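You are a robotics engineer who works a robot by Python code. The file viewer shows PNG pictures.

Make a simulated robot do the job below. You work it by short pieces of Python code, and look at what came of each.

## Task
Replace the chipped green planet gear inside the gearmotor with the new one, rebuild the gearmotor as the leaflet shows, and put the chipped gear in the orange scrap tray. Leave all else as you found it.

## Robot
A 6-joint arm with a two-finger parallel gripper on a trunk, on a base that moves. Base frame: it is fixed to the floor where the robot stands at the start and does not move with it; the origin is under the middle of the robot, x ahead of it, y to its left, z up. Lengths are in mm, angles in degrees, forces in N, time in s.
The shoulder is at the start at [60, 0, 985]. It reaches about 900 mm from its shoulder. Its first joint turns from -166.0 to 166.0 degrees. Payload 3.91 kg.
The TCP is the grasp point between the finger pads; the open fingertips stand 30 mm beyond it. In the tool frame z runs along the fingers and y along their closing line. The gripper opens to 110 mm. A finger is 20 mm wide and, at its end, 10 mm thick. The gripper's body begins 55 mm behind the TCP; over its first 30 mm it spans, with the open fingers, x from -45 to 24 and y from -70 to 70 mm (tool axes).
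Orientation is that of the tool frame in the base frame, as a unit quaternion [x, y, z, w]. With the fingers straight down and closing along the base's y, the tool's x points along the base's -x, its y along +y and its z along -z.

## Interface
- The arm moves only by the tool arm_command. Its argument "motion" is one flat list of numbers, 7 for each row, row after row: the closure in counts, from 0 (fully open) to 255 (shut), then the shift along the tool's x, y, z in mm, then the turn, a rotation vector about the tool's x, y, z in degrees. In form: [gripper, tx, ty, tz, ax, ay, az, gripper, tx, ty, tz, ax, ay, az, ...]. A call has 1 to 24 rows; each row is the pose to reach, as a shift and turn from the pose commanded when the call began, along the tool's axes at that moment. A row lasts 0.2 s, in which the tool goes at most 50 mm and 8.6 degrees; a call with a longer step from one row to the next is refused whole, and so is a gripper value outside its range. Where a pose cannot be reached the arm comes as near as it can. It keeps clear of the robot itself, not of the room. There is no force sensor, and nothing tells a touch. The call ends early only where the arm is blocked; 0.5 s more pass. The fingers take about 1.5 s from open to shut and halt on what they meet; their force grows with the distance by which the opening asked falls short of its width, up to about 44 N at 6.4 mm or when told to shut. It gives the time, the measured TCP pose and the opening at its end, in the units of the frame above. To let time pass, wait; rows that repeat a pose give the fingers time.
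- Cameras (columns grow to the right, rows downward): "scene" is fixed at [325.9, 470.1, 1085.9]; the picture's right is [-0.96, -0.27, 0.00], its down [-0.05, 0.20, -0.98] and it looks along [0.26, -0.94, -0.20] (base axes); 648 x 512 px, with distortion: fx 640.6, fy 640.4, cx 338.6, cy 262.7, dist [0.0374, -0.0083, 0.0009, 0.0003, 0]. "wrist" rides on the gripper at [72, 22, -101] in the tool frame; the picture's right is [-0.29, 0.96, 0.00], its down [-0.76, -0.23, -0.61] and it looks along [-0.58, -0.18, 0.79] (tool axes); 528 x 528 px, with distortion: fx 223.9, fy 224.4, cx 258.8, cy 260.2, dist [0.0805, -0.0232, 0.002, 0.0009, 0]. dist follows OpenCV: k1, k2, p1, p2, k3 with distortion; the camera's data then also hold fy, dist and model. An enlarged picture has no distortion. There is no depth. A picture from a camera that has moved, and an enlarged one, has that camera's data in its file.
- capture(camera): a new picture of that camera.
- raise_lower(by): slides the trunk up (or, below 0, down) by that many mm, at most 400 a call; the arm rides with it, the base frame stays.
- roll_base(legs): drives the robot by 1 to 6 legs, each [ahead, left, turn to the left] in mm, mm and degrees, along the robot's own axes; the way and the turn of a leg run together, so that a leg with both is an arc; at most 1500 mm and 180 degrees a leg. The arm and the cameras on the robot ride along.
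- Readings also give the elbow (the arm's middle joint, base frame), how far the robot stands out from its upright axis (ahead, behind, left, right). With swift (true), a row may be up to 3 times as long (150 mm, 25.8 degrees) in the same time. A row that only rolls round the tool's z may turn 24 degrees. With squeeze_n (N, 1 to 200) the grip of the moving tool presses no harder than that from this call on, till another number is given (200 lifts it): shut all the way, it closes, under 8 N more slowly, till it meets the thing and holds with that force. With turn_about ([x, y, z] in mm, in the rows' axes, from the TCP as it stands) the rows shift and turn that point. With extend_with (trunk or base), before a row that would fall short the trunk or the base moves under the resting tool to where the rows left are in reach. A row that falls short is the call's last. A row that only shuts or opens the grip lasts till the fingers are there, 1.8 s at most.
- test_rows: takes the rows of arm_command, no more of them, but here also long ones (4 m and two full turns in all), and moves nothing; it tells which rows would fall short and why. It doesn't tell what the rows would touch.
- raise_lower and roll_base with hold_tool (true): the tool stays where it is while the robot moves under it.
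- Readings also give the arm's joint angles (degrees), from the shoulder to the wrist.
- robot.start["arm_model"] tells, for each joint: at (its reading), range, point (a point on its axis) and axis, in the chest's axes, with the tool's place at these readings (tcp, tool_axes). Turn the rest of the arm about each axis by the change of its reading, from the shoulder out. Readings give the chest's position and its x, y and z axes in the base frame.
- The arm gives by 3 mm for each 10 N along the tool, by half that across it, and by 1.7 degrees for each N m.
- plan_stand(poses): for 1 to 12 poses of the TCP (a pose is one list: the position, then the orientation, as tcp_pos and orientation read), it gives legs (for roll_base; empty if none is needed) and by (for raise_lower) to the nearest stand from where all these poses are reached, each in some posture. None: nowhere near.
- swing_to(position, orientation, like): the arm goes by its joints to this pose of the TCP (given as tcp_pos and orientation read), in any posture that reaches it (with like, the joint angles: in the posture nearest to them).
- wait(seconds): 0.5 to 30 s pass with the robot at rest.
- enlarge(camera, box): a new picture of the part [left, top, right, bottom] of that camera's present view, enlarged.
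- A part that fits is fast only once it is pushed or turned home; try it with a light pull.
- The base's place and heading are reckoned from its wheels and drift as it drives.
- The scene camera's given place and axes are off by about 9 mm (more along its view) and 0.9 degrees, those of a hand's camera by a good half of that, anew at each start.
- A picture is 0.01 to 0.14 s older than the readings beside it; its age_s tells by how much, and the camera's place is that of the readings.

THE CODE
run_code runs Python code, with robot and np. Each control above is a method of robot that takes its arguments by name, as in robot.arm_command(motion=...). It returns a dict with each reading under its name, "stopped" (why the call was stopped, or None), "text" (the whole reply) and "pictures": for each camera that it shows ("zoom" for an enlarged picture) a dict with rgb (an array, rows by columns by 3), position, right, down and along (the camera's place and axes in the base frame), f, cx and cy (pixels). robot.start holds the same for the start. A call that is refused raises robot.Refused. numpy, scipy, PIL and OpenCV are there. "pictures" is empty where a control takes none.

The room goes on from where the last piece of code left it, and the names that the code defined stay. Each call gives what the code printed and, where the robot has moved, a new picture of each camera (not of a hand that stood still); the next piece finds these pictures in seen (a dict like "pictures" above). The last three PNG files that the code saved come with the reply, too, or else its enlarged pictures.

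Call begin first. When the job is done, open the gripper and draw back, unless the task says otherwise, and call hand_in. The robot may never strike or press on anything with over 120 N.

Request:
begin()

```text
The code runs in /workdir/runs/start0.
time: 0.0
tcp_pos: [346.5, -137.1, 1069.5]
orientation: [0.0, 1.0, 0.0, 0.0]
gripper_width: 110.1
joint angles: [25.7, 3.1, 0.0, 94.9, 0.0, 82.0, -25.7]
elbow: [51.2, 5.4, 1349.6]
trunk travel left (down, up): [-425.0, 165.0]
robot x, y, heading: [-1.2, 4.0, 0.0]
stands out: [398.0, 296.0, 296.0, 296.0]
chest position: [0.1, 0.5, 984.6]
chest axes: [[1.0, 0.0, -0.0001], [0.0, 1.0, -0.0002], [0.0001, 0.0002, 1.0]]
at 0 s; pictures: scene, wrist
```

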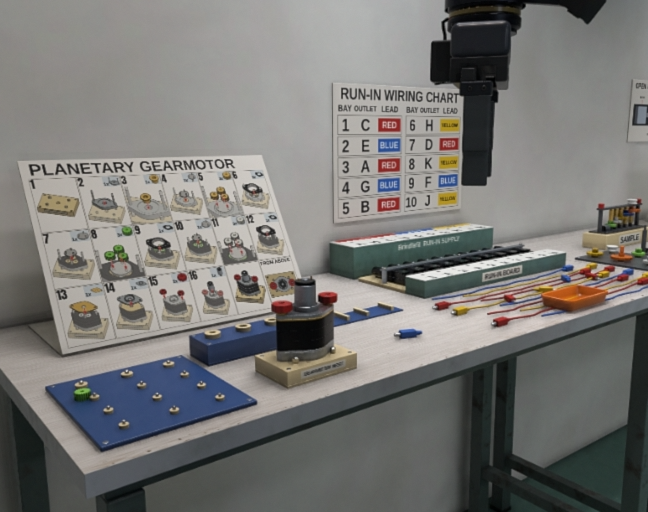

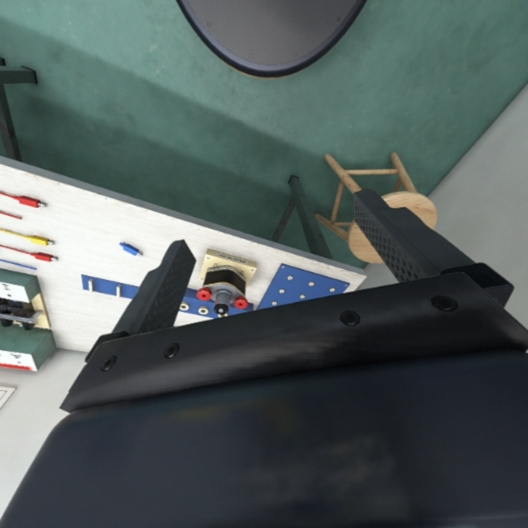

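```python
from PIL import Image
import cv2
print({k:v for k,v in robot.start.items() if k not in('pictures','text')})
def save(p,name,s=1):
    im=Image.fromarray(p['rgb'] if isinstance(p,dict) else p)
    if s!=1: im=im.resize((int(im.width*s),int(im.height*s)),Image.LANCZOS)
    im.save(name)
r=robot.enlarge(camera='scene',box=[10,145,310,365])
z=r['pictures']['zoom']; print(z['rgb'].shape,{k:v for k,v in z.items() if k!='rgb'})
save(z,'a.png')
r=robot.enlarge(camera='scene',box=[230,260,380,400])
save(r['pictures']['zoom'],'b.png')
r=robot.enlarge(camera='scene',box=[30,300,280,460])
save(r['pictures']['zoom'],'c.png')
```

```text
{'stopped': None, 'time': 0.0, 'tcp_pos': [346.5, -137.1, 1069.5], 'orientation': [0.0, 1.0, 0.0, 0.0], 'gripper_width': 110.1, 'joint angles': [25.7, 3.1, 0.0, 94.9, 0.0, 82.0, -25.7], 'elbow': [51.2, 5.4, 1349.6], 'trunk travel left (down, up)': [-425.0, 165.0], 'robot x, y, heading': [-1.2, 4.0, 0.0], 'stands out': [398.0, 296.0, 296.0, 296.0], 'chest position': [0.1, 0.5, 984.6], 'chest axes': [[1.0, 0.0, -0.0001], [0.0, 1.0, -0.0002], [0.0001, 0.0002, 1.0]], 'arm_model': {'at': [25.68, 3.06, 0.0, 94.91, 0.0, 82.03, -25.68], 'range': [[-164.0, 164.0], [-84.0, 118.0], [0.0, 0.0], [2.0, 152.0], [-164.0, 164.0], [-115.0, 115.0], [-172.0, 172.0]], 'point': [[59.9, -0.2, -165.5], [59.9, -0.2, 0.2], [65.1, -2.8, 109.2], [50.3, 4.3, 365.3], [142.5, -40.1, 320.6], [346.5, -138.1, 288.9], [346.5, -138.1, 218.9]], 'axis': [[0.0001, 0.0002, -1.0], [0.4334, 0.9012, 0.0003], [0.0, 0.0, 0.0], [0.4334, 0.9012, 0.0003], [0.8925, -0.4292, -0.1387], [0.4334, 0.9012, 0.0002], [0.0001, 0.0002, -1.0]], 'slides': [False, False, False, False, False, False, False], 'tcp': [346.5, -138.1, 83.9], 'tool_axes': [[-1.0, 0.0, -0.0001], [0.0, 1.0, 0.0002], [0.0001, 0.0002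, -1.0]]}}
(513, 648, 3) {'position': array([ 325.9,  470.1, 1085.9]), 'right': array([-0.9636, -0.2675,  0.    ]), 'down': array([-0.0544,  0.196 , -0.9791]), 'along': array([ 0.2619, -0.9434, -0.2034]), 'f': 1396.6, 'cx': 710.2, 'cy': 273.3, 'age_s': 0.084}
at 0 s; pictures: a.png, b.png, c.png
```

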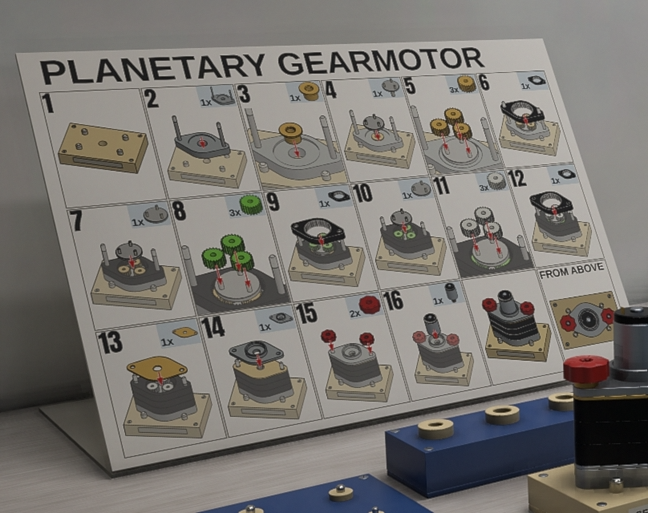

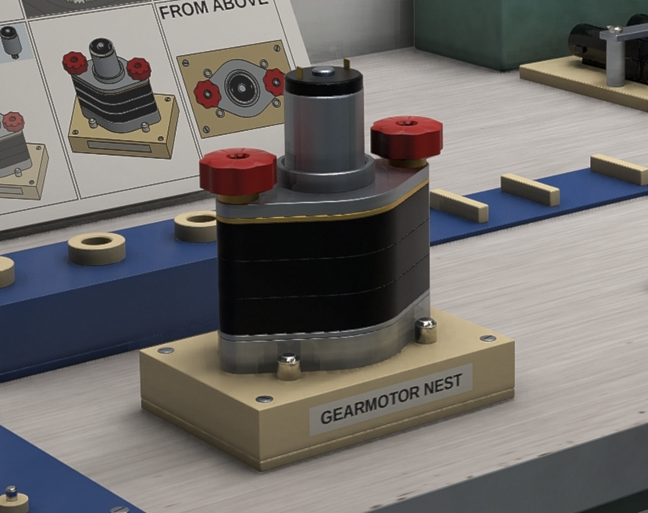

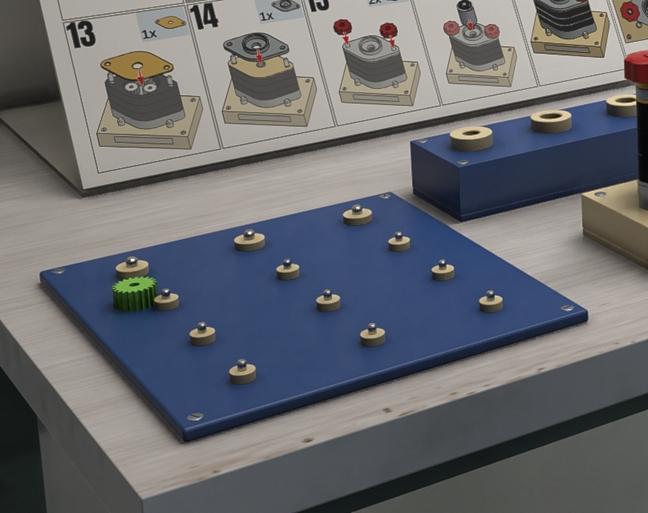

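```python
def zoom(cam,box,name=None,s=1):
    r=robot.enlarge(camera=cam,box=[int(b) for b in box])
    z=r['pictures']['zoom']
    if name: save(z,name,s)
    return z
zoom('scene',[20,165,150,285],'a.png',1.5)
zoom('scene',[140,160,290,280],'b.png',1.5)
zoom('scene',[50,260,190,360],'c.png',1.5)
```

```text
at 0 s; pictures: a.png, b.png, c.png
```

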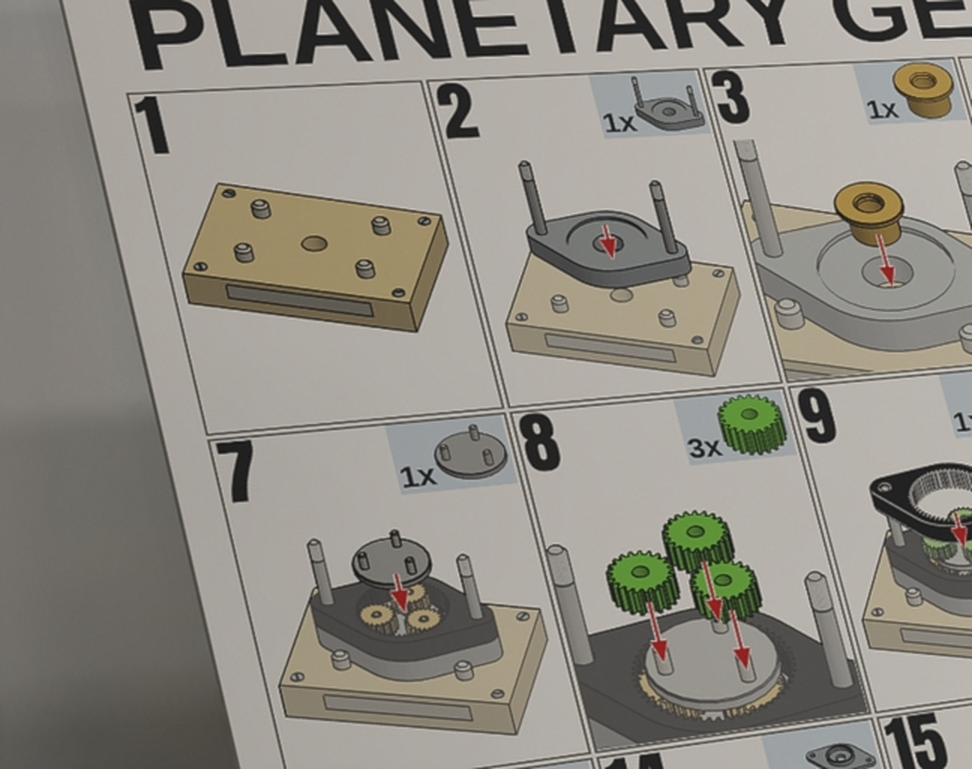

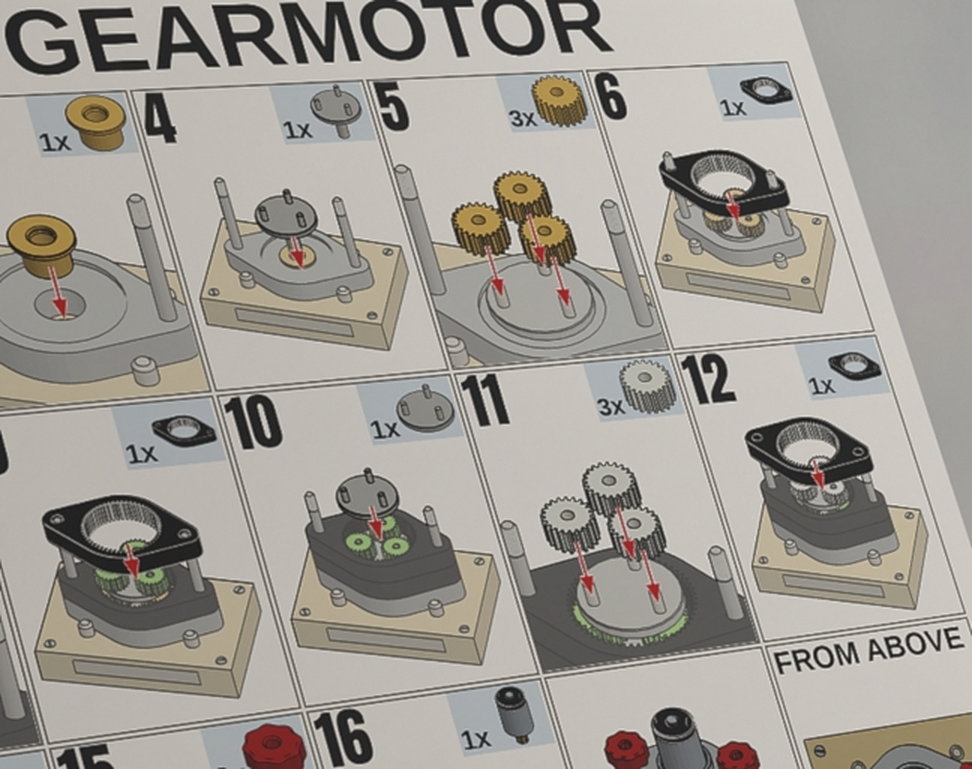

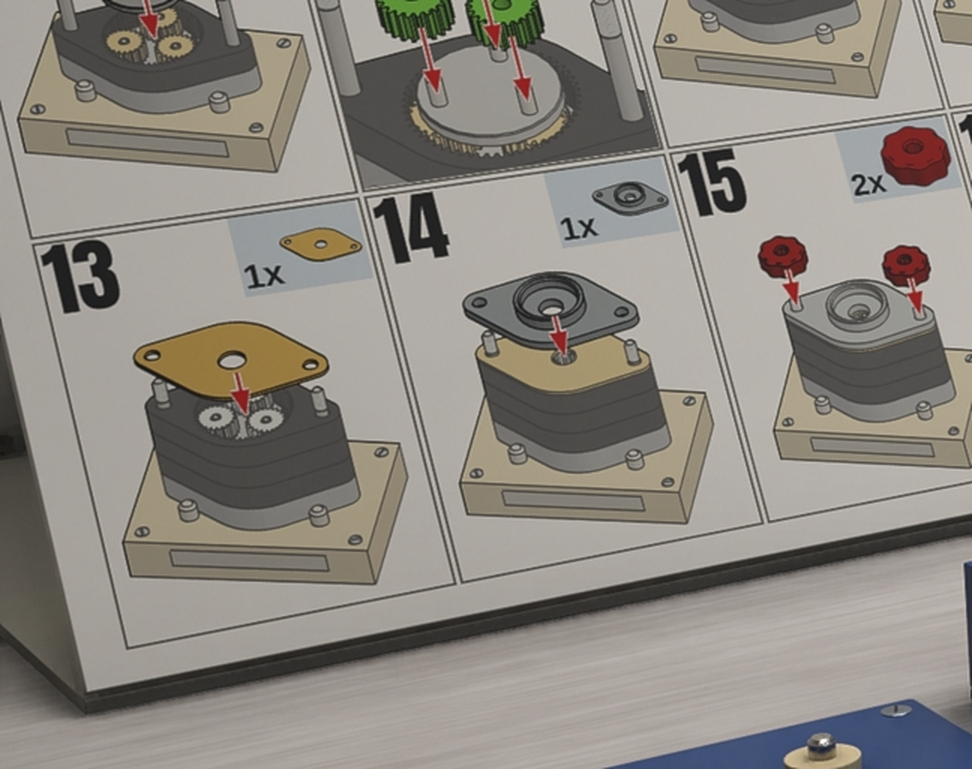

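```python
zoom('scene',[180,240,310,330],'a.png',1.5)
zoom('scene',[180,285,430,385],'b.png',1.5)
zoom('scene',[380,180,648,380],'c.png',1.5)
```

```text
at 0 s; pictures: a.png, b.png, c.png
```

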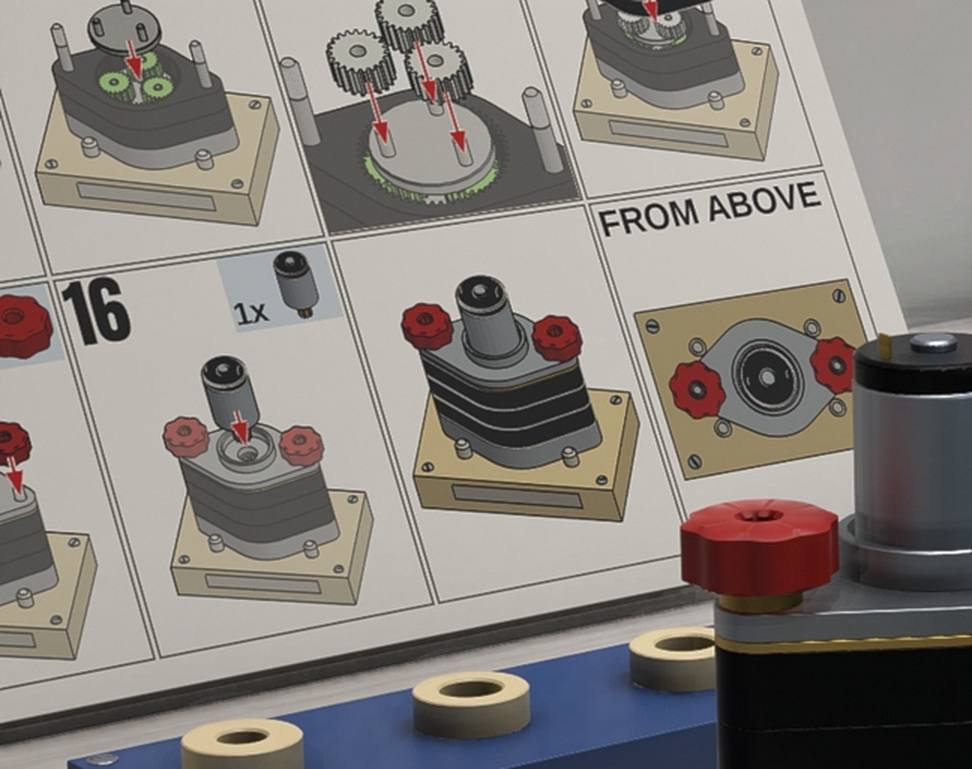

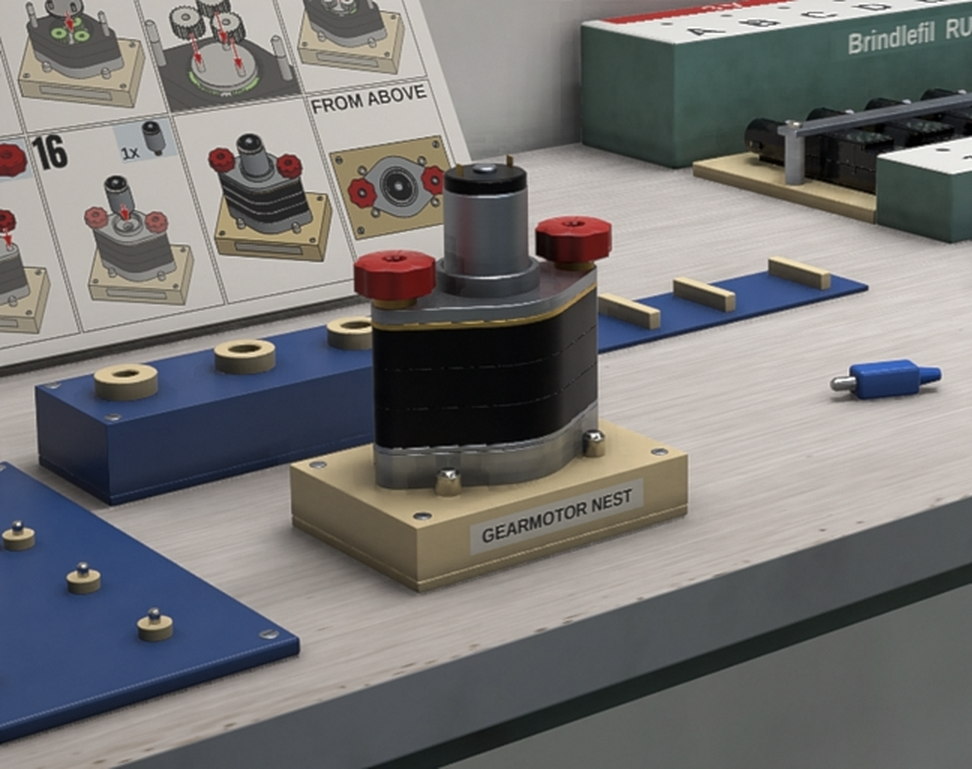

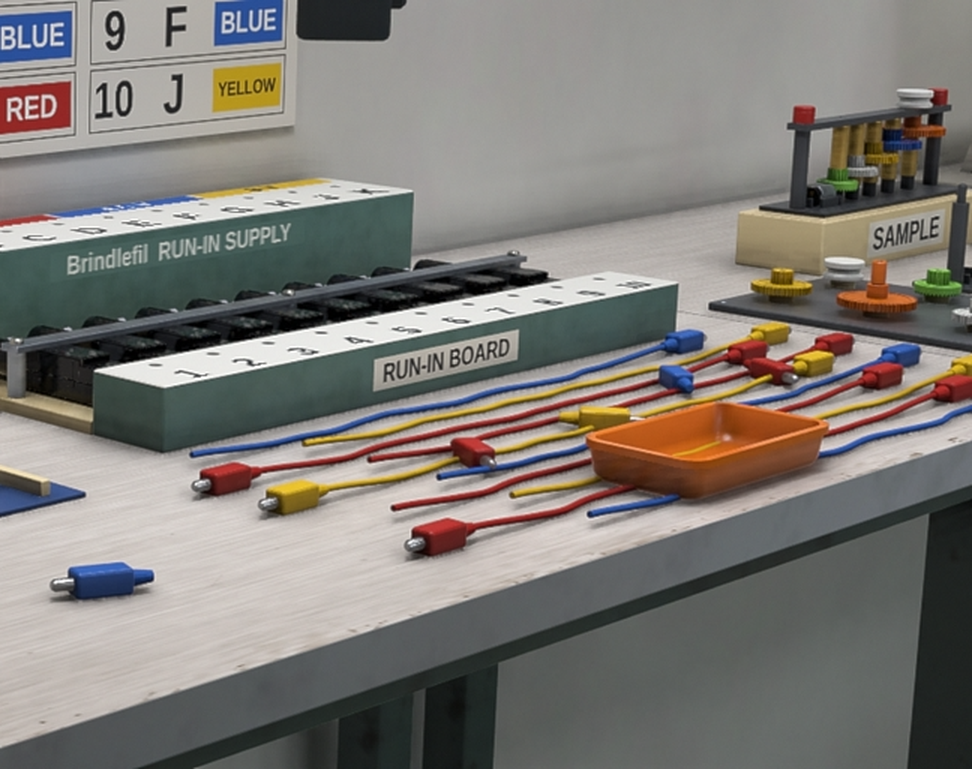

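```python
from scipy.spatial.transform import Rotation as Rot
np.set_printoptions(precision=2,suppress=True,linewidth=150)
P0=robot.start['pictures']
for k,v in P0.items(): print(k,{a:b for a,b in v.items() if a!='rgb'})
def camR(p): return np.array([p['right'],p['down'],p['along']],float)
def Kd(p):
    K=np.array([[p['f'],0,p['cx']],[0,p.get('fy',p['f']),p['cy']],[0,0,1.]])
    return K,np.array(p.get('dist',[0,0,0,0,0]),float)
def ray(p,u,v):
    K,d=Kd(p)
    n=cv2.undistortPointsIter(np.array([[[u,v]]],float),K,d,None,None,(3,100,1e-9))[0,0]
    w=camR(p).T@np.array([n[0],n[1],1.]); return np.array(p['position'],float),w/np.linalg.norm(w)
def proj(p,X):
    X=np.atleast_2d(np.array(X,float)); K,d=Kd(p)
    c=(X-np.array(p['position']))@camR(p).T
    return cv2.projectPoints(c,np.zeros(3),np.zeros(3),K,d)[0][:,0]
def onz(p,u,v,z):
    o,w=ray(p,u,v); return o+w*(z-o[2])/w[2]
def tri(obs):
    A=np.zeros((3,3));b=np.zeros(3);rs=[ray(*o) for o in obs]
    for o,w in rs:
        M=np.eye(3)-np.outer(w,w);A+=M;b+=M@o
    X=np.linalg.solve(A,b)
    return X,[round(float(np.linalg.norm(np.cross(X-o,w))),2) for o,w in rs]
S,W=P0['scene'],P0['wrist']
print(tri([(S,283,305),(W,240,303)]),tri([(S,327,296),(W,205,294)]),tri([(S,304,278),(W,221,309)]))
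print(tri([(S,408,333),(W,130,249)]))
zoom('wrist',[170,225,290,345],'a.png',1.5)
```

```text
scene {'position': array([ 325.9,  470.1, 1085.9]), 'right': array([-0.96, -0.27,  0.  ]), 'down': array([-0.05,  0.2 , -0.98]), 'along': array([ 0.26, -0.94, -0.2 ]), 'f': 640.6, 'cx': 338.6, 'cy': 262.7, 'fy': 640.4, 'dist': array([ 0.04, -0.01,  0.  ,  0.  ,  0.  ]), 'model': 'radial', 'age_s': 0.084}
wrist {'position': array([ 274.4, -115.2, 1169. ]), 'right': array([ 0.29,  0.96, -0.  ]), 'down': array([ 0.76, -0.23,  0.61]), 'along': array([ 0.58, -0.18, -0.79]), 'f': 223.9, 'cx': 258.8, 'cy': 260.2, 'fy': 224.4, 'dist': array([ 0.08, -0.02,  0.  ,  0.  ,  0.  ]), 'model': 'radial', 'age_s': 0.016}
(array([ 593.03, -250.24,  869.  ]), [5.95, 5.95]) (array([ 551.47, -306.31,  868.59]), [7.33, 7.33]) (array([ 572.79, -277.78,  896.65]), [8.35, 8.35])
(array([ 463.9 , -450.71,  781.03]), [9.72, 9.72])
at 0 s; pictures: a.png
```

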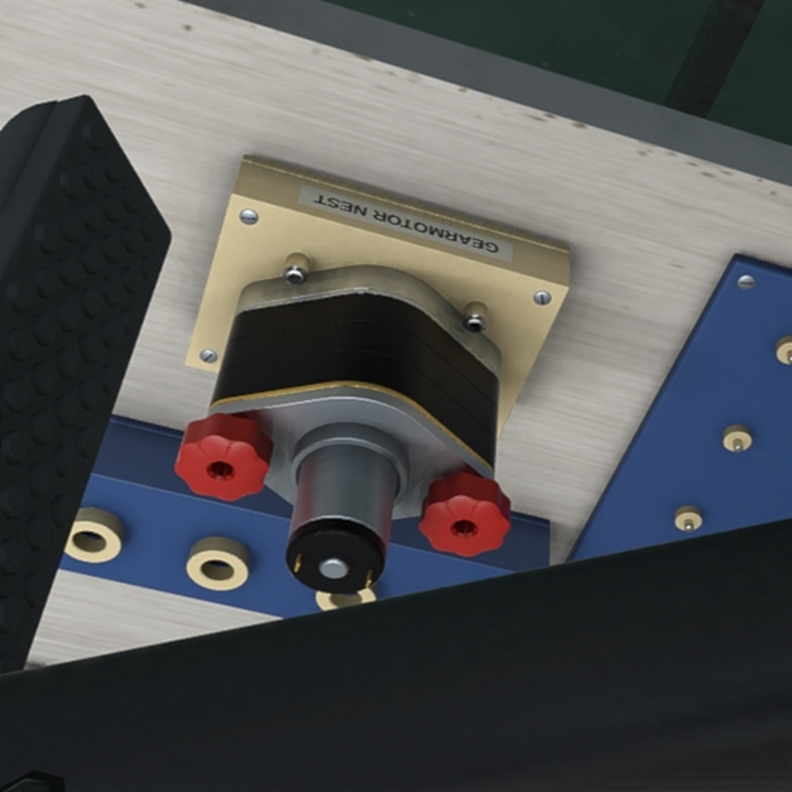

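```python
np.set_printoptions(precision=2,suppress=True,linewidth=150)
print(list(S['right']),list(W['right']),list(W['down']),list(W['along']),list(W['dist']),list(S['dist']))
for nm,(u,v) in dict(tcorner=(88,472),tedge=(640,297),matA=(46,389),matB=(101,450),matC=(257,402),matD=(181,357),green=(82,398),blockA=(208,366),strip=(403,309),tray=(575,305),leafL=(62,355),leafR=(290,310),nest=(290,388),nest2=(356,368),nest3=(256,374)).items():
    print(nm,onz(S,u,v,762))
print('wrist')
for nm,(u,v) in dict(e1=(0,163),e2=(364,276),nest=(206.8,248.5),nest2=(256.5,262),mat=(281.5,263.5),strip=(82,275),strip2=(83,290)).items():
    print(nm,onz(W,u,v,762))
r=robot.test_rows(motion=[0,0,0,0,0,0,0]); print(r['text'])
```

```text
[np.float64(-0.9636), np.float64(-0.2675), np.float64(0.0)] [np.float64(0.2918), np.float64(0.9565), np.float64(-0.0008)] [np.float64(0.7595), np.float64(-0.2312), np.float64(0.608)] [np.float64(0.5814), np.float64(-0.178), np.float64(-0.7939)] [np.float64(0.0805), np.float64(-0.0232), np.float64(0.002), np.float64(0.0009), np.float64(0.0)] [np.float64(0.0374), np.float64(-0.0083), np.float64(0.0009), np.float64(0.0003), np.float64(0.0)]
tcorner [710.58 -13.24 762.  ]
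tedge [  84.02 -872.4   762.  ]
matA [ 890.34 -173.37  762.  ]
matB [725.22 -53.8  762.  ]
matC [ 616.13 -205.27  762.  ]
matD [ 783.46 -322.29  762.  ]
green [ 828.29 -160.9   762.  ]
blockA [ 729.01 -299.56  762.  ]
strip [ 516.35 -659.64  762.  ]
tray [ 210.53 -775.04  762.  ]
leafL [ 955.4  -285.33  762.  ]
leafR [ 714.76 -597.52  762.  ]
nest [ 592.08 -256.3   762.  ]
nest2 [ 527.66 -346.85  762.  ]
nest3 [ 652.66 -289.31  762.  ]
wrist
e1 [ 255.76 -554.27  762.  ]
e2 [689.98  18.72 762.  ]
nest [ 508.31 -306.19  762.  ]
nest2 [ 575.9  -213.04  762.  ]
mat [ 596.91 -159.02  762.  ]
strip [ 493.52 -611.24  762.  ]
strip2 [ 534.03 -644.23  762.  ]
every row is in reach
at 0 s; pictures: scene, wrist
```

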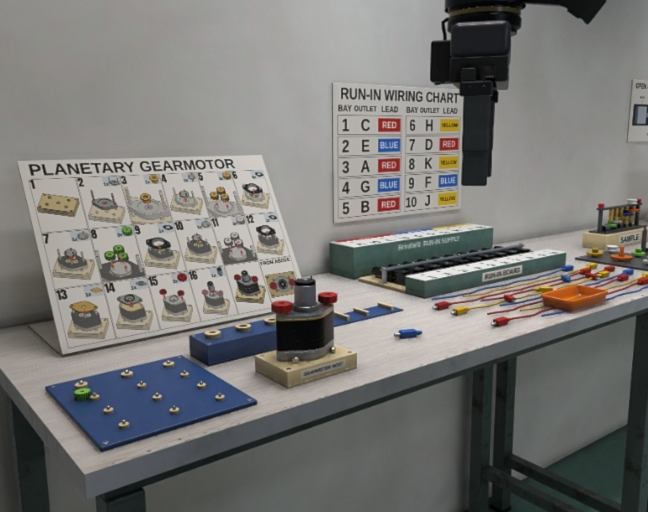

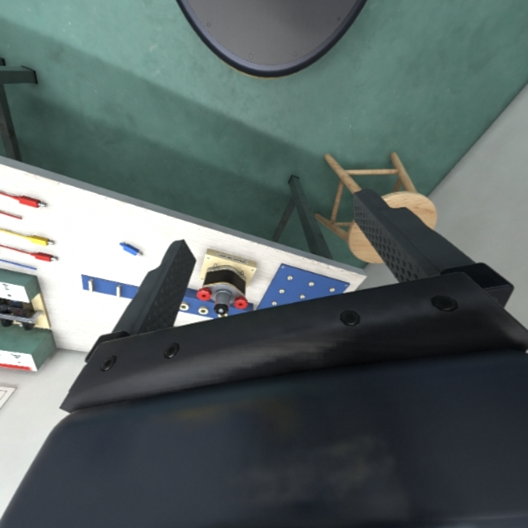

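```python
print(onz(W,295,178,0),onz(W,330,158,0),onz(W,318,217,0))
r=robot.roll_base(legs=[[0,0,-37.15],[160,80,0]]); print(r['text'])
```

```text
[680.66 -47.57   0.  ] [639.51 129.48   0.  ] [932.75  35.08   0.  ]
time: 3.5
tcp_pos: [367.9, -351.9, 1067.9]
orientation: [0.321, 0.947, 0.001, 0.0]
gripper_width: 110.1
joint angles: [25.7, 3.1, 0.0, 94.9, 0.0, 82.0, -25.7]
elbow: [219.4, -58.1, 1351.0]
trunk travel left (down, up): [-425.0, 165.0]
robot x, y, heading: [177.7, -31.8, -37.7]
stands out: [398.0, 296.0, 296.0, 296.0]
chest position: [175.3, -33.2, 984.1]
chest axes: [[0.7945, -0.6073, -0.0002], [0.6073, 0.7945, -0.0002], [0.0003, 0.0001, 1.0]]
at 3 s; pictures: scene, wrist
```

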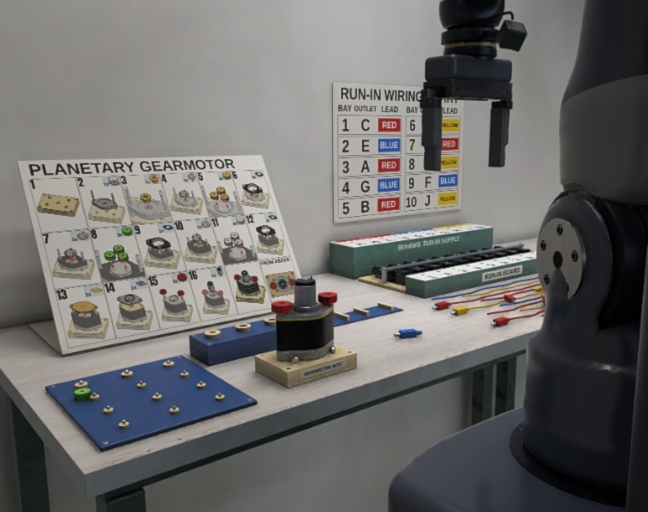

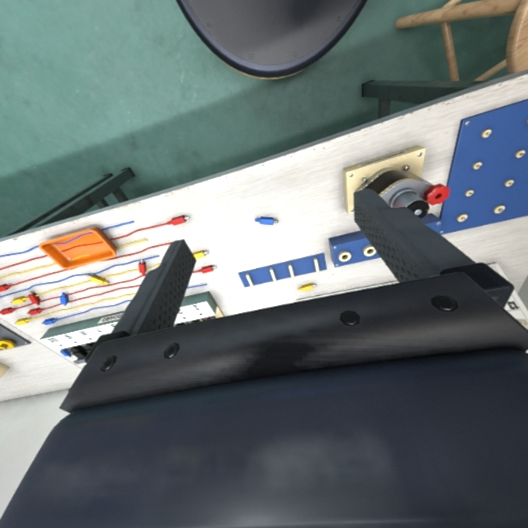

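```python
import time, pickle
A0=-37.15
RT=Rot.from_euler('z',A0,degrees=True).as_matrix()   # table->base
R0=np.diag([-1.,1,-1])
def Rz(a): return Rot.from_euler('z',a,degrees=True).as_matrix()
def Rx(a): return Rot.from_euler('x',a,degrees=True).as_matrix()
def Ry(a): return Rot.from_euler('y',a,degrees=True).as_matrix()
def RY(yaw,tilt=0): return Rz(yaw)@Ry(tilt)@R0
class St: pass
st=St(); st.grip=0
def meas(r):
    return RT.T@np.array(r['tcp_pos']), RT.T@Rot.from_quat(r['orientation']).as_matrix()
def yawof(R): 
    M=R@R0; return np.degrees(np.arctan2(-M[0,1],M[1,1]))
def toT(p):
    q=dict(p)
    for k in('position','right','down','along'): q[k]=RT.T@np.array(p[k],float)
    return q
def upd(r):
    st.r=r; st.mp,st.mR=meas(r); st.w=r['gripper_width']
def rep(tag=''):
    e=Rot.from_matrix(st.mR@st.R.T).as_rotvec(degrees=True)
    print(f"{tag} cmd {st.p} yaw {yawof(st.R):.1f} | meas-cmd {st.mp-st.p} rot {e} w {st.w} stop {st.r['stopped']} t {st.r['time']}")
def swing(p,R,like=None):
    kw={} if like is None else dict(like=like)
    r=robot.swing_to(position=list(map(float,RT@np.array(p,float))),orientation=list(map(float,Rot.from_matrix(RT@R).as_quat())),**kw)
    st.p=np.array(p,float); st.R=R.copy(); upd(r); return r
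def rows(poses,**kw):
    # poses: list of (p,R,grip) in table frame
    for i in range(0,len(poses),24):
        ch=poses[i:i+24]; m=[]
        for p,R,g in ch:
            m+=[float(g)]+list(map(float,st.R.T@(np.array(p)-st.p)))+list(map(float,Rot.from_matrix(st.R.T@R).as_rotvec(degrees=True)))
        r=robot.arm_command(motion=m,**kw)
        upd(r); st.grip=ch[-1][2]
        st.p=np.array(ch[-1][0],float); st.R=ch[-1][1].copy()
        if r['stopped']:
            print('STOPPED',r['text']); st.p=st.mp.copy(); st.R=st.mR.copy(); raise RuntimeError('stopped')
    return r
def path(p0,Ra,p,R,g,step=40,astep=8):
    rv=Rot.from_matrix(Ra.T@R).as_rotvec(degrees=True)
    n=int(max(1,np.ceil(np.linalg.norm(p-p0)/step),np.ceil(np.linalg.norm(rv)/astep)))
    return [(p0+(p-p0)*k/n,Ra@Rot.from_rotvec(rv*k/n,degrees=True).as_matrix(),g) for k in range(1,n+1)]
def move(p=None,R=None,g=None,step=40,astep=8,d=None,show=True,**kw):
    p=st.p.copy() if p is None else np.array(p,float)
    if d is not None: p=p+np.array(d,float)
    if R is None: R=st.R
    elif np.isscalar(R): R=RY(R)
    g=st.grip if g is None else g
    ps=path(st.p,st.R,p,R,g,step,astep)
    # keep each call's total turn under 170 deg
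    for i in range(0,len(ps),20): r=rows(ps[i:i+20],**kw)
    if show: rep()
    return r
def cap(cam='wrist',name=None,s=1):
    p=toT(robot.capture(camera=cam)['pictures'][cam])
    if name: save(p,name,s)
    return p
def zoom(cam,box,name=None,s=1):
    r=robot.enlarge(camera=cam,box=[int(round(b)) for b in box])
    z=toT(r['pictures']['zoom'])
    if name: save(z,name,s)
    return z
upd(r); print(st.mp,yawof(st.mR))
print(RT.T@np.array([572,-278,0]))
r=swing([600,124,1000],RY(0)); rep(); print(r['text'])
```

```text
[ 505.75  -58.31 1067.9 ] -0.29977097781080764
[623.8  123.85   0.  ]
 cmd [ 600.  124. 1000.] yaw -0.0 | meas-cmd [0.3  0.24 0.6 ] rot [-0.04  0.11 -0.3 ] w 110.1 stop None t 5.3
time: 5.3
tcp_pos: [553.5, -263.5, 1000.6]
orientation: [0.321, 0.947, 0.0, -0.001]
gripper_width: 110.1
joint angles: [-7.0, 16.5, 0.0, 92.5, -0.1, 71.1, 7.0]
elbow: [288.4, -106.1, 1342.4]
trunk travel left (down, up): [-425.0, 165.0]
robot x, y, heading: [177.7, -31.7, -37.7]
stands out: [485.0, 296.0, 296.0, 296.0]
chest position: [175.7, -33.1, 984.1]
chest axes: [[0.7945, -0.6073, -0.0004], [0.6073, 0.7945, -0.0005], [0.0007, 0.0001, 1.0]]
at 5 s; pictures: scene, wrist
```

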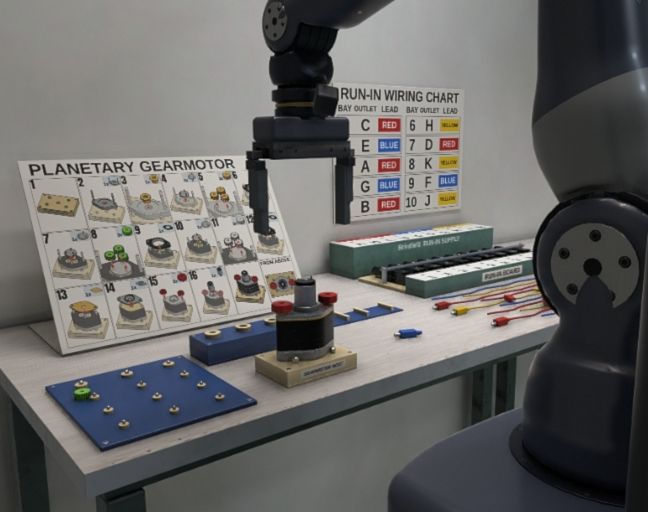

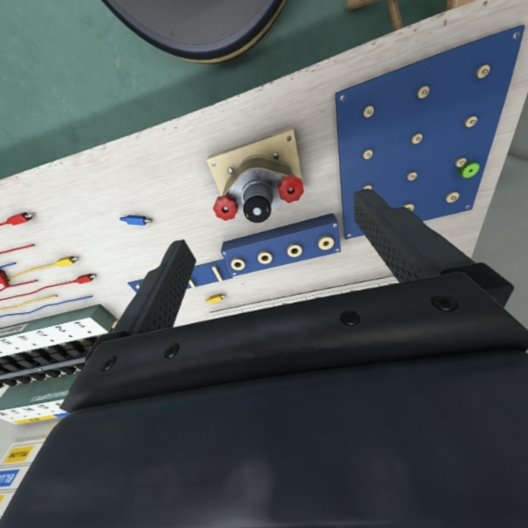

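```python
zoom('wrist',[195,115,315,235],'a.png',1.7)
zoom('wrist',[328,20,528,240],'b.png',1.7)
zoom('wrist',[195,190,355,330],'c.png',1.7)
```

```text
at 5 s; pictures: a.png, b.png, c.png
```

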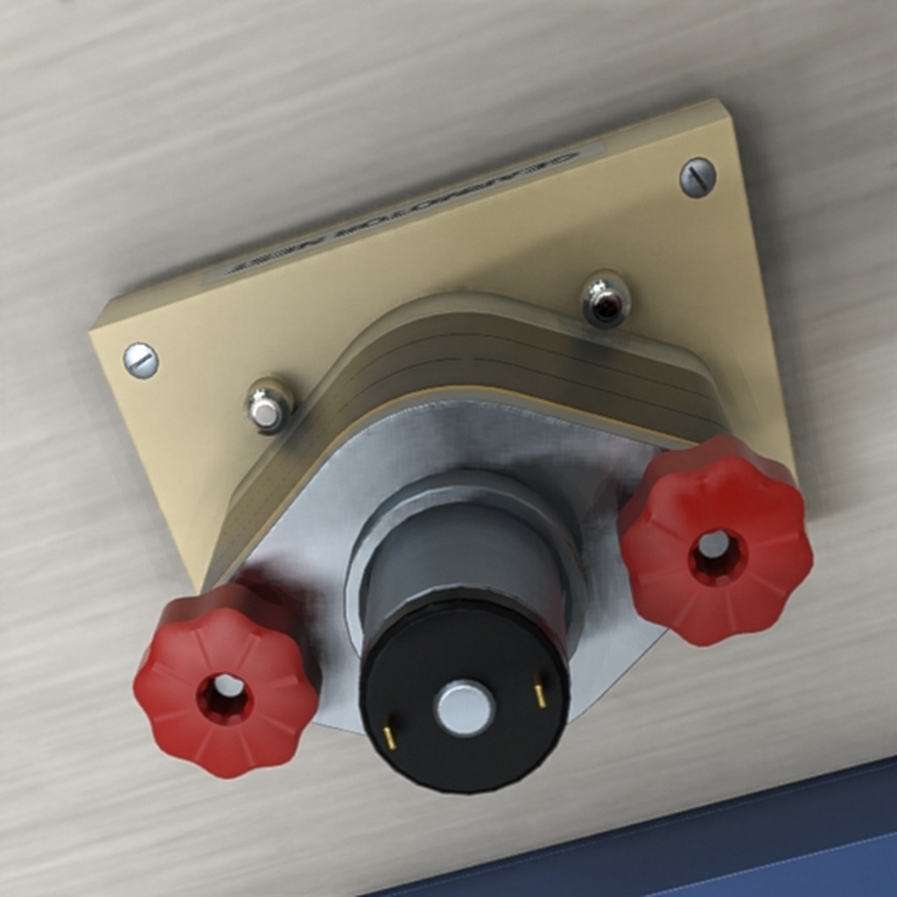

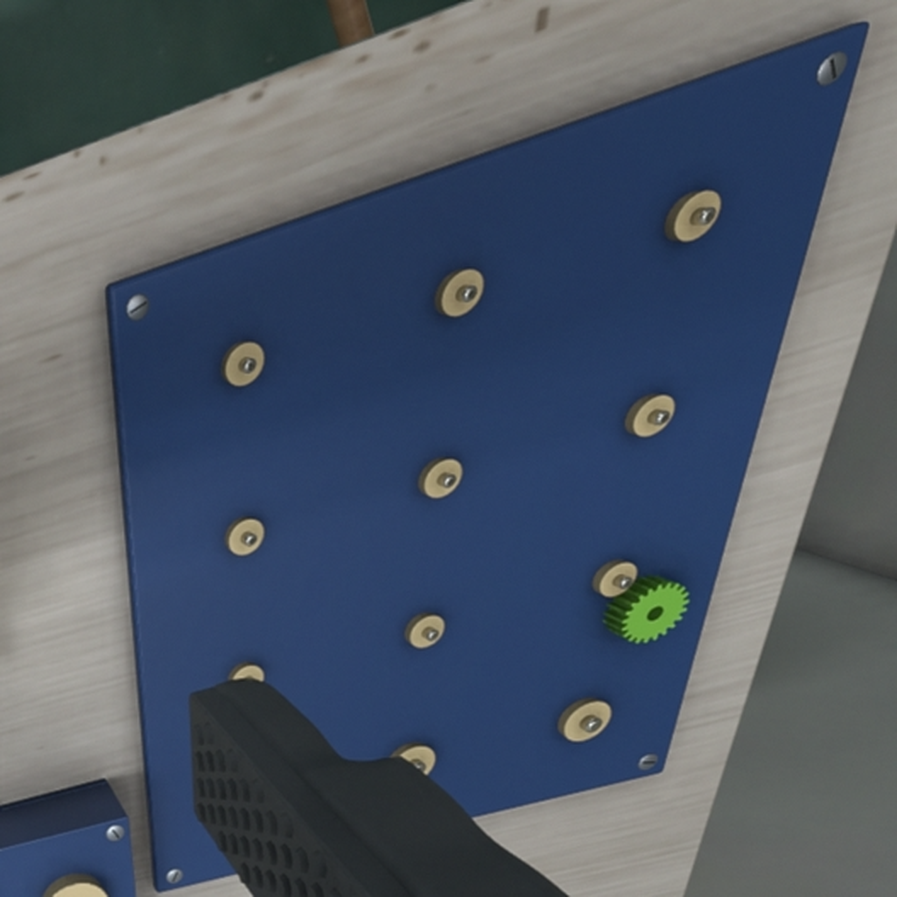

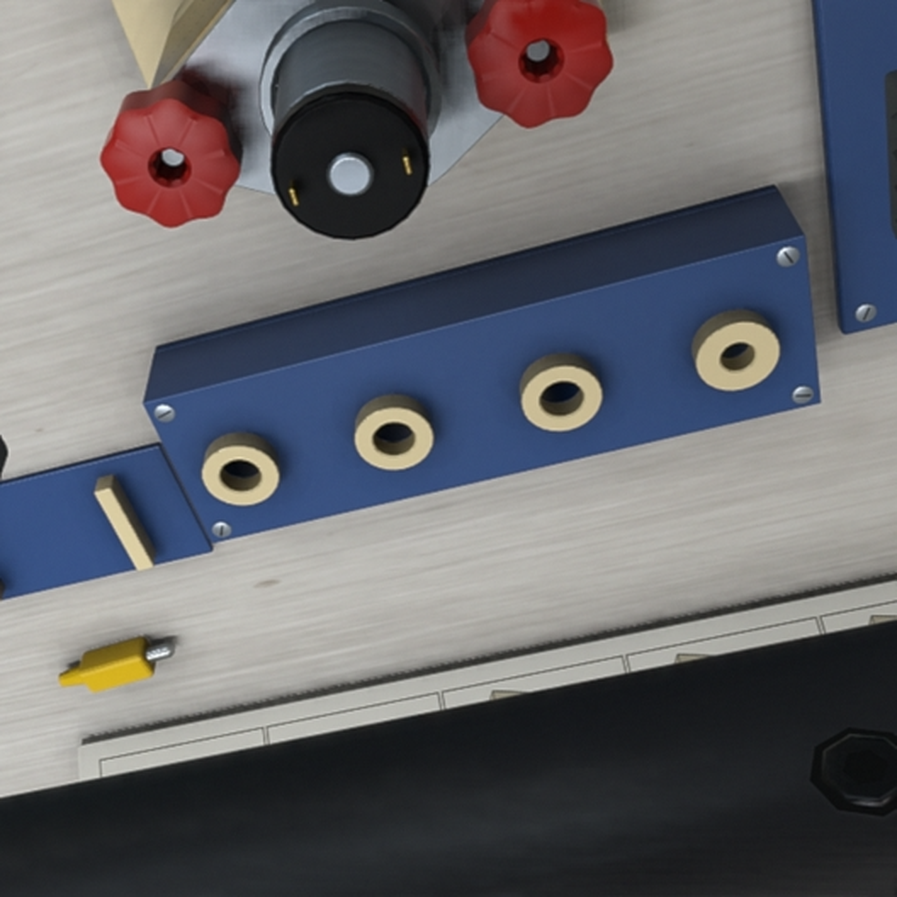

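```python
def view(tiles=None):
    v={'cap':cap(),'mp':st.mp.copy(),'mR':st.mR.copy(),'p':st.p.copy(),'R':st.R.copy(),'j':st.r['joint angles'],'tiles':[]}
    if tiles is None: tiles=[[x,y,x+186,y+186] for y in(0,171) for x in(0,171,342)]
    for b in tiles: v['tiles'].append(zoom('wrist',b))
    return v
t0=time.time()
V=[view()]
print(time.time()-t0)
for p,yaw,tilt in [([660,150,970],0,0),([700,280,900],0,0),([720,300,880],60,0),([700,260,950],120,0),([680,140,970],150,0),([680,100,970],90,0),([700,0,950],45,0),([700,100,970],-45,0),([700,200,960],-90,0),([690,200,960],-140,0),([690,230,960],-20,20),([720,-60,900],0,0),([690,124,970],0,-15)]:
    if st.p[2]<960 and np.linalg.norm(np.array(p[:2])-st.p[:2])>60 and not(min(p[1],st.p[1])>250): move(d=[0,0,970-st.p[2]],show=False)
    move([p[0],p[1],max(p[2],st.p[2])],RY(yaw,tilt),show=False)
    move(p); V.append(view())
print(time.time()-t0)
ims=[v['cap']['rgb'][:360] for v in V]+[np.zeros((360,528,3),np.uint8)]*2
save(np.vstack([np.hstack(ims[i:i+4]) for i in range(0,16,4)]),'a.png',0.8)
```

```text
5.211677074432373
 cmd [660. 150. 970.] yaw -0.0 | meas-cmd [-0.23  0.23 -0.6 ] rot [-0.04  0.11 -0.3 ] w 110.1 stop None t 7.5
 cmd [700. 280. 900.] yaw -0.0 | meas-cmd [2.2  0.36 0.9 ] rot [-0.04  0.11 -0.3 ] w 110.1 stop None t 9.8
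 cmd [720. 300. 880.] yaw 60.0 | meas-cmd [ 0.78  0.21 -2.1 ] rot [ 0.16  0.01 -0.01] w 110.1 stop None t 13.2
 cmd [700. 260. 950.] yaw 120.0 | meas-cmd [0.19 0.65 1.5 ] rot [-0.07  0.25  0.02] w 110.1 stop None t 15.6
 cmd [680. 140. 970.] yaw 150.0 | meas-cmd [0.52 0.23 1.9 ] rot [0.23 0.01 0.15] w 110.1 stop None t 17.9
 cmd [680. 100. 970.] yaw 90.0 | meas-cmd [ 0.4  -0.01  0.9 ] rot [ 0.15  0.05 -0.13] w 110.1 stop None t 20.2
 cmd [700.   0. 950.] yaw 45.0 | meas-cmd [0.57 0.34 0.6 ] rot [ 0.16 -0.01 -0.28] w 110.1 stop None t 23.2
 cmd [700. 100. 970.] yaw -45.0 | meas-cmd [-0.67  1.66  1.6 ] rot [-0.12 -0.11  0.02] w 110.1 stop None t 27.0
 cmd [700. 200. 960.] yaw -90.0 | meas-cmd [-0.73 -0.4  -0.2 ] rot [-0.15 -0.05 -0.13] w 110.1 stop None t 30.3
 cmd [690. 200. 960.] yaw -140.0 | meas-cmd [-0.29  0.13  0.6 ] rot [0.09 0.07 0.01] w 110.1 stop None t 32.4
 cmd [690. 230. 960.] yaw -20.0 | meas-cmd [-0.01 -0.92 -0.4 ] rot [-0.15  0.05 -0.12] w 110.1 stop None t 36.6
 cmd [720. -60. 900.] yaw 0.0 | meas-cmd [ 1.15 -1.1   1.4 ] rot [ 0.07  0.15 -0.19] w 110.1 stop None t 40.9
 cmd [690. 124. 970.] yaw 0.0 | meas-cmd [ 0.23 -0.88  0.4 ] rot [ 0.05  0.21 -0.37] w 110.1 stop None t 43.4
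89.01938796043396
at 43 s; pictures: scene, wrist, a.png
```

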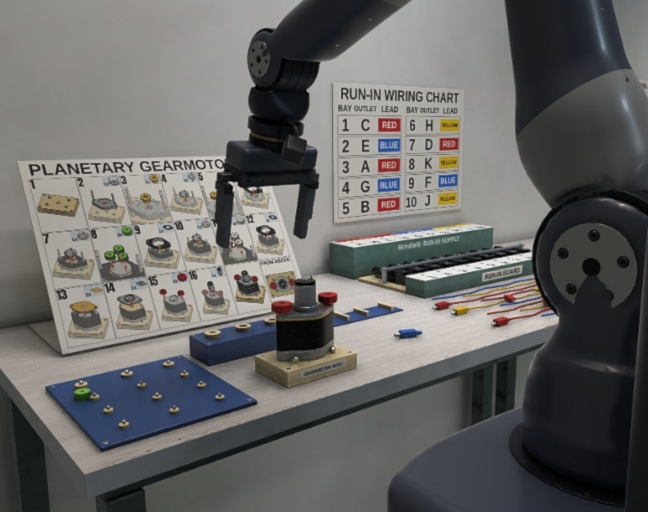

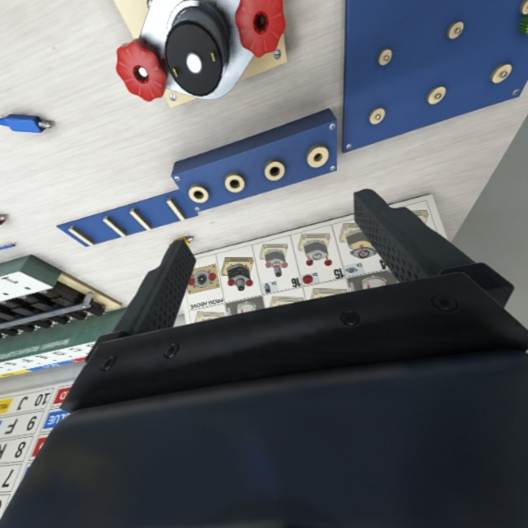

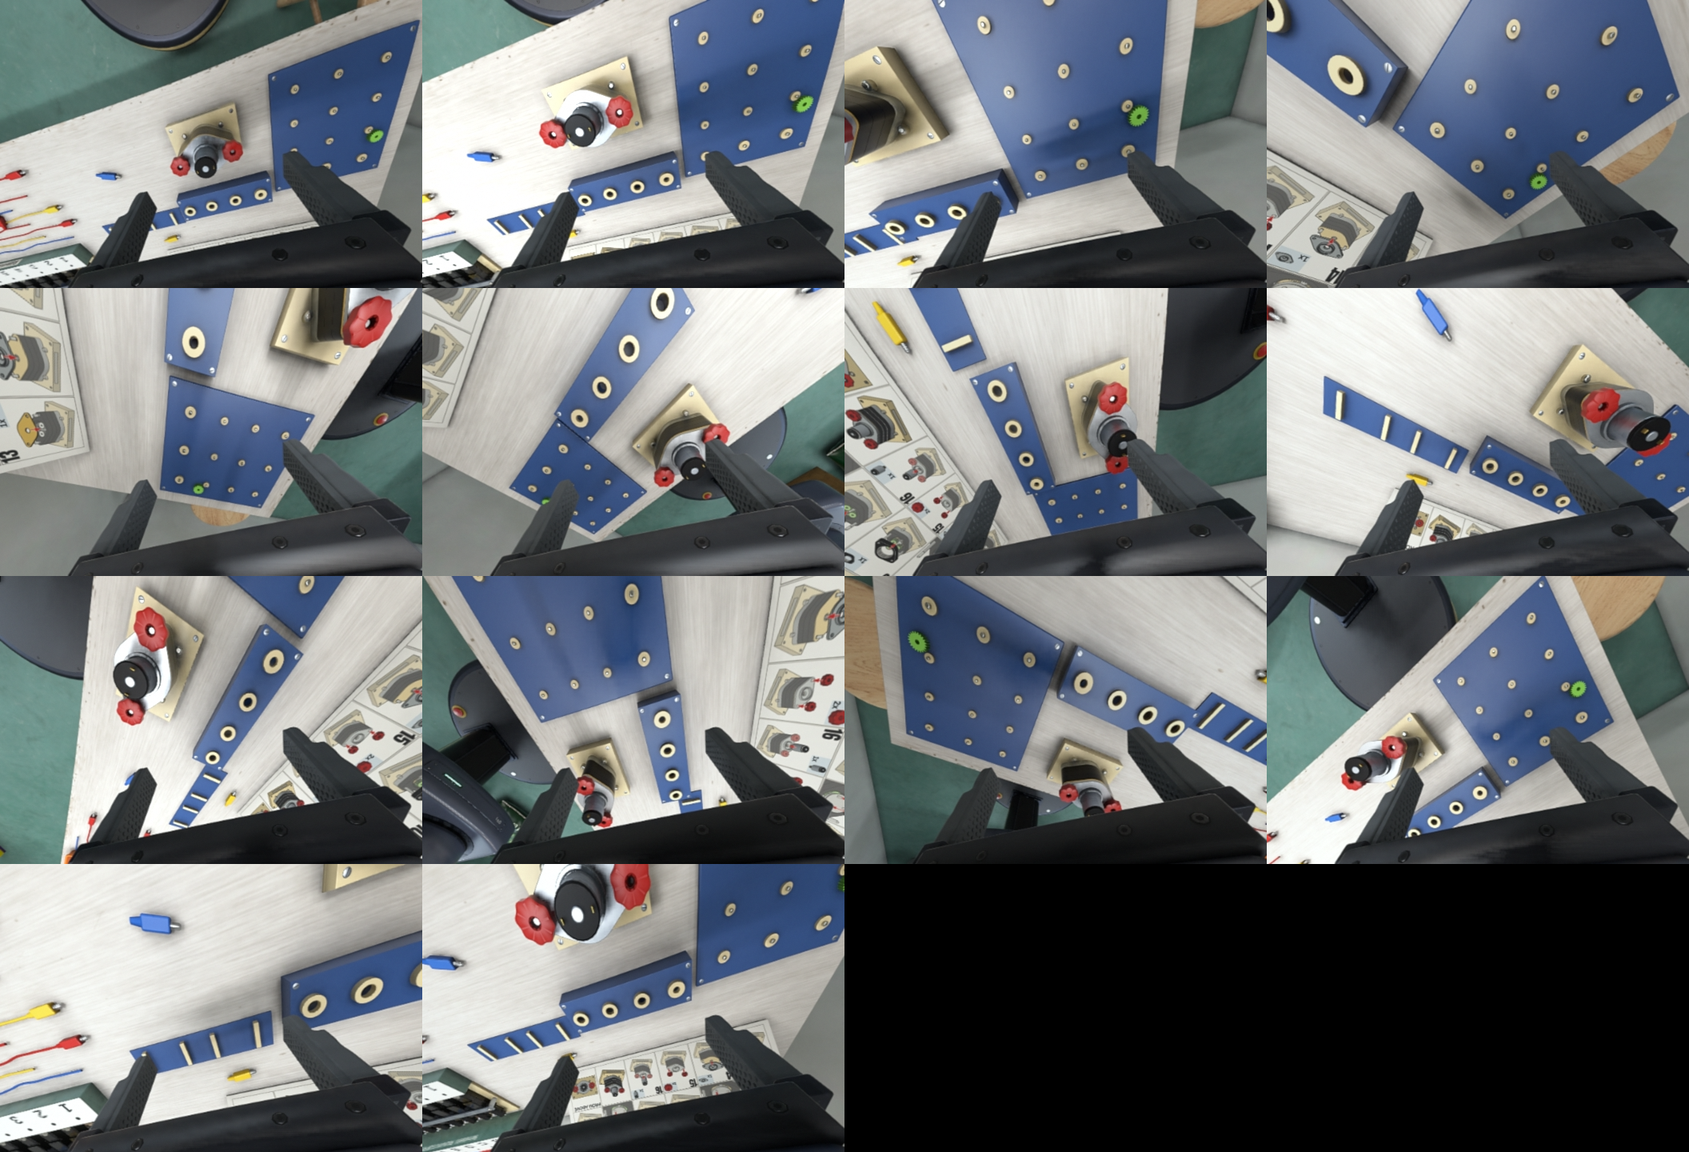

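```python
for v in V:
    c=v['cap']; 
    print(v['mR'].T@(c['position']-v['mp']), v['R'].T@(c['position']-v['p']), Rot.from_matrix(v['R'].T@camR(c).T).as_rotvec(degrees=True), Rot.from_matrix(v['mR'].T@camR(c).T).as_rotvec(degrees=True), v['tiles'][0]['position']-c['position'])
print({k:x for k,x in V[0]['tiles'][0].items() if k!='rgb'})
def ortho(pics,cx,cy,z,half,res,hy=None):
    # top-down: image up = +x (away from the robot), image left = +y
    if isinstance(pics,dict): pics=[pics]
    hy=half if hy is None else hy
    nx=int(round(2*half/res)); ny=int(round(2*hy/res))
    X=cx+half-(np.arange(nx)+.5)*res; Y=cy+hy-(np.arange(ny)+.5)*res
    G=np.stack([np.repeat(X[:,None],ny,1),np.repeat(Y[None],nx,0),np.full((nx,ny),z)],-1)
    out=np.zeros((nx,ny,3),np.uint8); best=np.full((nx,ny),-1.)
    for p in pics:
        c=(G-p['position'])@camR(p).T
        x=c[...,0]/c[...,2]; y=c[...,1]/c[...,2]
        K,d=Kd(p)
        if d.any():
            r2=x*x+y*y; f=1+d[0]*r2+d[1]*r2*r2
            x,y=np.where(r2<3,x*f+2*d[2]*x*y+d[3]*(r2+2*x*x),99),y*f+d[2]*(r2+2*y*y)+2*d[3]*x*y
        u=(K[0,0]*x+K[0,2]).astype(np.float32); v=(K[1,1]*y+K[1,2]).astype(np.float32)
        h,w=p['rgb'].shape[:2]
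        m=np.minimum(np.minimum(u,w-1-u),np.minimum(v,h-1-v)); m[c[...,2]<=0]=-1
        im=cv2.remap(p['rgb'],u,v,cv2.INTER_CUBIC)
        k=(m>best)&(m>=0); out[k]=im[k]; best[k]=m[k]
    return out
def grid(im,cx,cy,half,res,step,hy=None,col=(255,255,0),full=False):
    hy=half if hy is None else hy
    im=np.ascontiguousarray(im).copy(); h,w=im.shape[:2]
    xs=np.arange(np.ceil((cx-half)/step)*step,cx+half,step); ys=np.arange(np.ceil((cy-hy)/step)*step,cy+hy,step)
    for x in xs:
        r=int(round((cx+half-x)/res-.5)); cv2.putText(im,f"{x:g}",(0,r-2),0,.4,col,1); cv2.line(im,(0,r),(w if full else 8,r),col,1)
        for y in ys:
            c=int(round((cy+hy-y)/res-.5)); cv2.drawMarker(im,(c,r),col,cv2.MARKER_CROSS,5,1)
    for y in ys:
        c=int(round((cy+hy-y)/res-.5)); cv2.putText(im,f"{y:g}",(c+2,10),0,.4,col,1); cv2.line(im,(c,0),(c,h if full else 8),col,1)
    return im
print(tri([(V[0]['cap'],326,243),(V[3]['cap'],99,95)]))
save(grid(ortho(V[1]['tiles'],720,120,775,200,.5,330),720,120,200,.5,50,330),'a.png')
save(grid(ortho(V[10]['tiles'],720,120,775,200,.5,330),720,120,200,.5,50,330),'b.png')
```

```text
[ 74.35  21.61 -99.47] [  73.75   22.29 -100.2 ] [-25.59 -34.89 102.82] [-25.78 -34.84 102.53] [0. 0. 0.]
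[  72.91   21.7  -100.28] [ 72.84  22.37 -99.8 ] [-25.66 -34.82 102.72] [-25.85 -34.77 102.44] [0. 0. 0.]
[  73.33   23.4  -101.48] [  70.82   24.2  -102.5 ] [-25.57 -34.88 102.91] [-25.76 -34.82 102.62] [0. 0. 0.]
[  71.17   21.78 -101.73] [ 70.84  21.05 -99.5 ] [-25.9  -34.68 102.65] [-25.72 -34.66 102.63] [0. 0. 0.]
[  70.95   22.28 -100.59] [  70.61   21.33 -102.1 ] [-26.   -34.65 102.62] [-25.77 -34.83 102.55] [0. 0. 0.]
[  68.07   22.79 -100.63] [  68.69   22.48 -102.3 ] [-25.62 -34.82 102.3 ] [-25.6  -34.62 102.53] [0. 0. 0.]
[  72.04   23.59 -100.47] [  72.27   23.27 -101.2 ] [-25.96 -34.77 102.62] [-25.81 -34.66 102.49] [0. 0. 0.]
[  72.64   22.07 -100.21] [  72.1    22.09 -100.7 ] [-25.85 -34.79 102.79] [-25.73 -34.71 102.5 ] [0. 0. 0.]
[  71.6    21.12 -100.01] [  73.54   21.82 -101.4 ] [-25.82 -34.76 102.61] [-25.68 -34.64 102.65] [0. 0. 0.]
[  72.66   21.11 -101.78] [  72.49   20.46 -101.4 ] [-25.88 -34.67 102.61] [-25.73 -34.56 102.49] [0. 0. 0.]
[  72.33   21.14 -100.24] [  72.19   21.03 -100.8 ] [-25.67 -34.86 102.61] [-25.75 -34.77 102.66] [0. 0. 0.]
[  73.75   22.72 -101.03] [  73.27   22.25 -100.72] [-25.64 -34.94 102.59] [-25.75 -34.79 102.48] [0. 0. 0.]
[  73.77   23.28 -100.88] [  72.29   22.31 -102.5 ] [-25.44 -34.77 102.87] [-25.57 -34.88 102.64] [0. 0. 0.]
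[  71.09   21.01 -102.42] [  70.26   20.67 -102.99] [-25.59 -34.63 102.82] [-25.91 -34.61 102.45] [0. 0. 0.]
{'position': array([ 526.25,  146.29, 1100.2 ]), 'right': array([ 0.3 ,  0.96, -0.  ]), 'down': array([ 0.76, -0.23,  0.61]), 'along': array([ 0.58, -0.18, -0.79]), 'f': 665.7, 'cx': 732.8, 'cy': 736.8, 'age_s': 0.044}
(array([733.41, 187.42, 814.8 ]), [0.18, 0.18])
at 43 s; pictures: a.png, b.png
```

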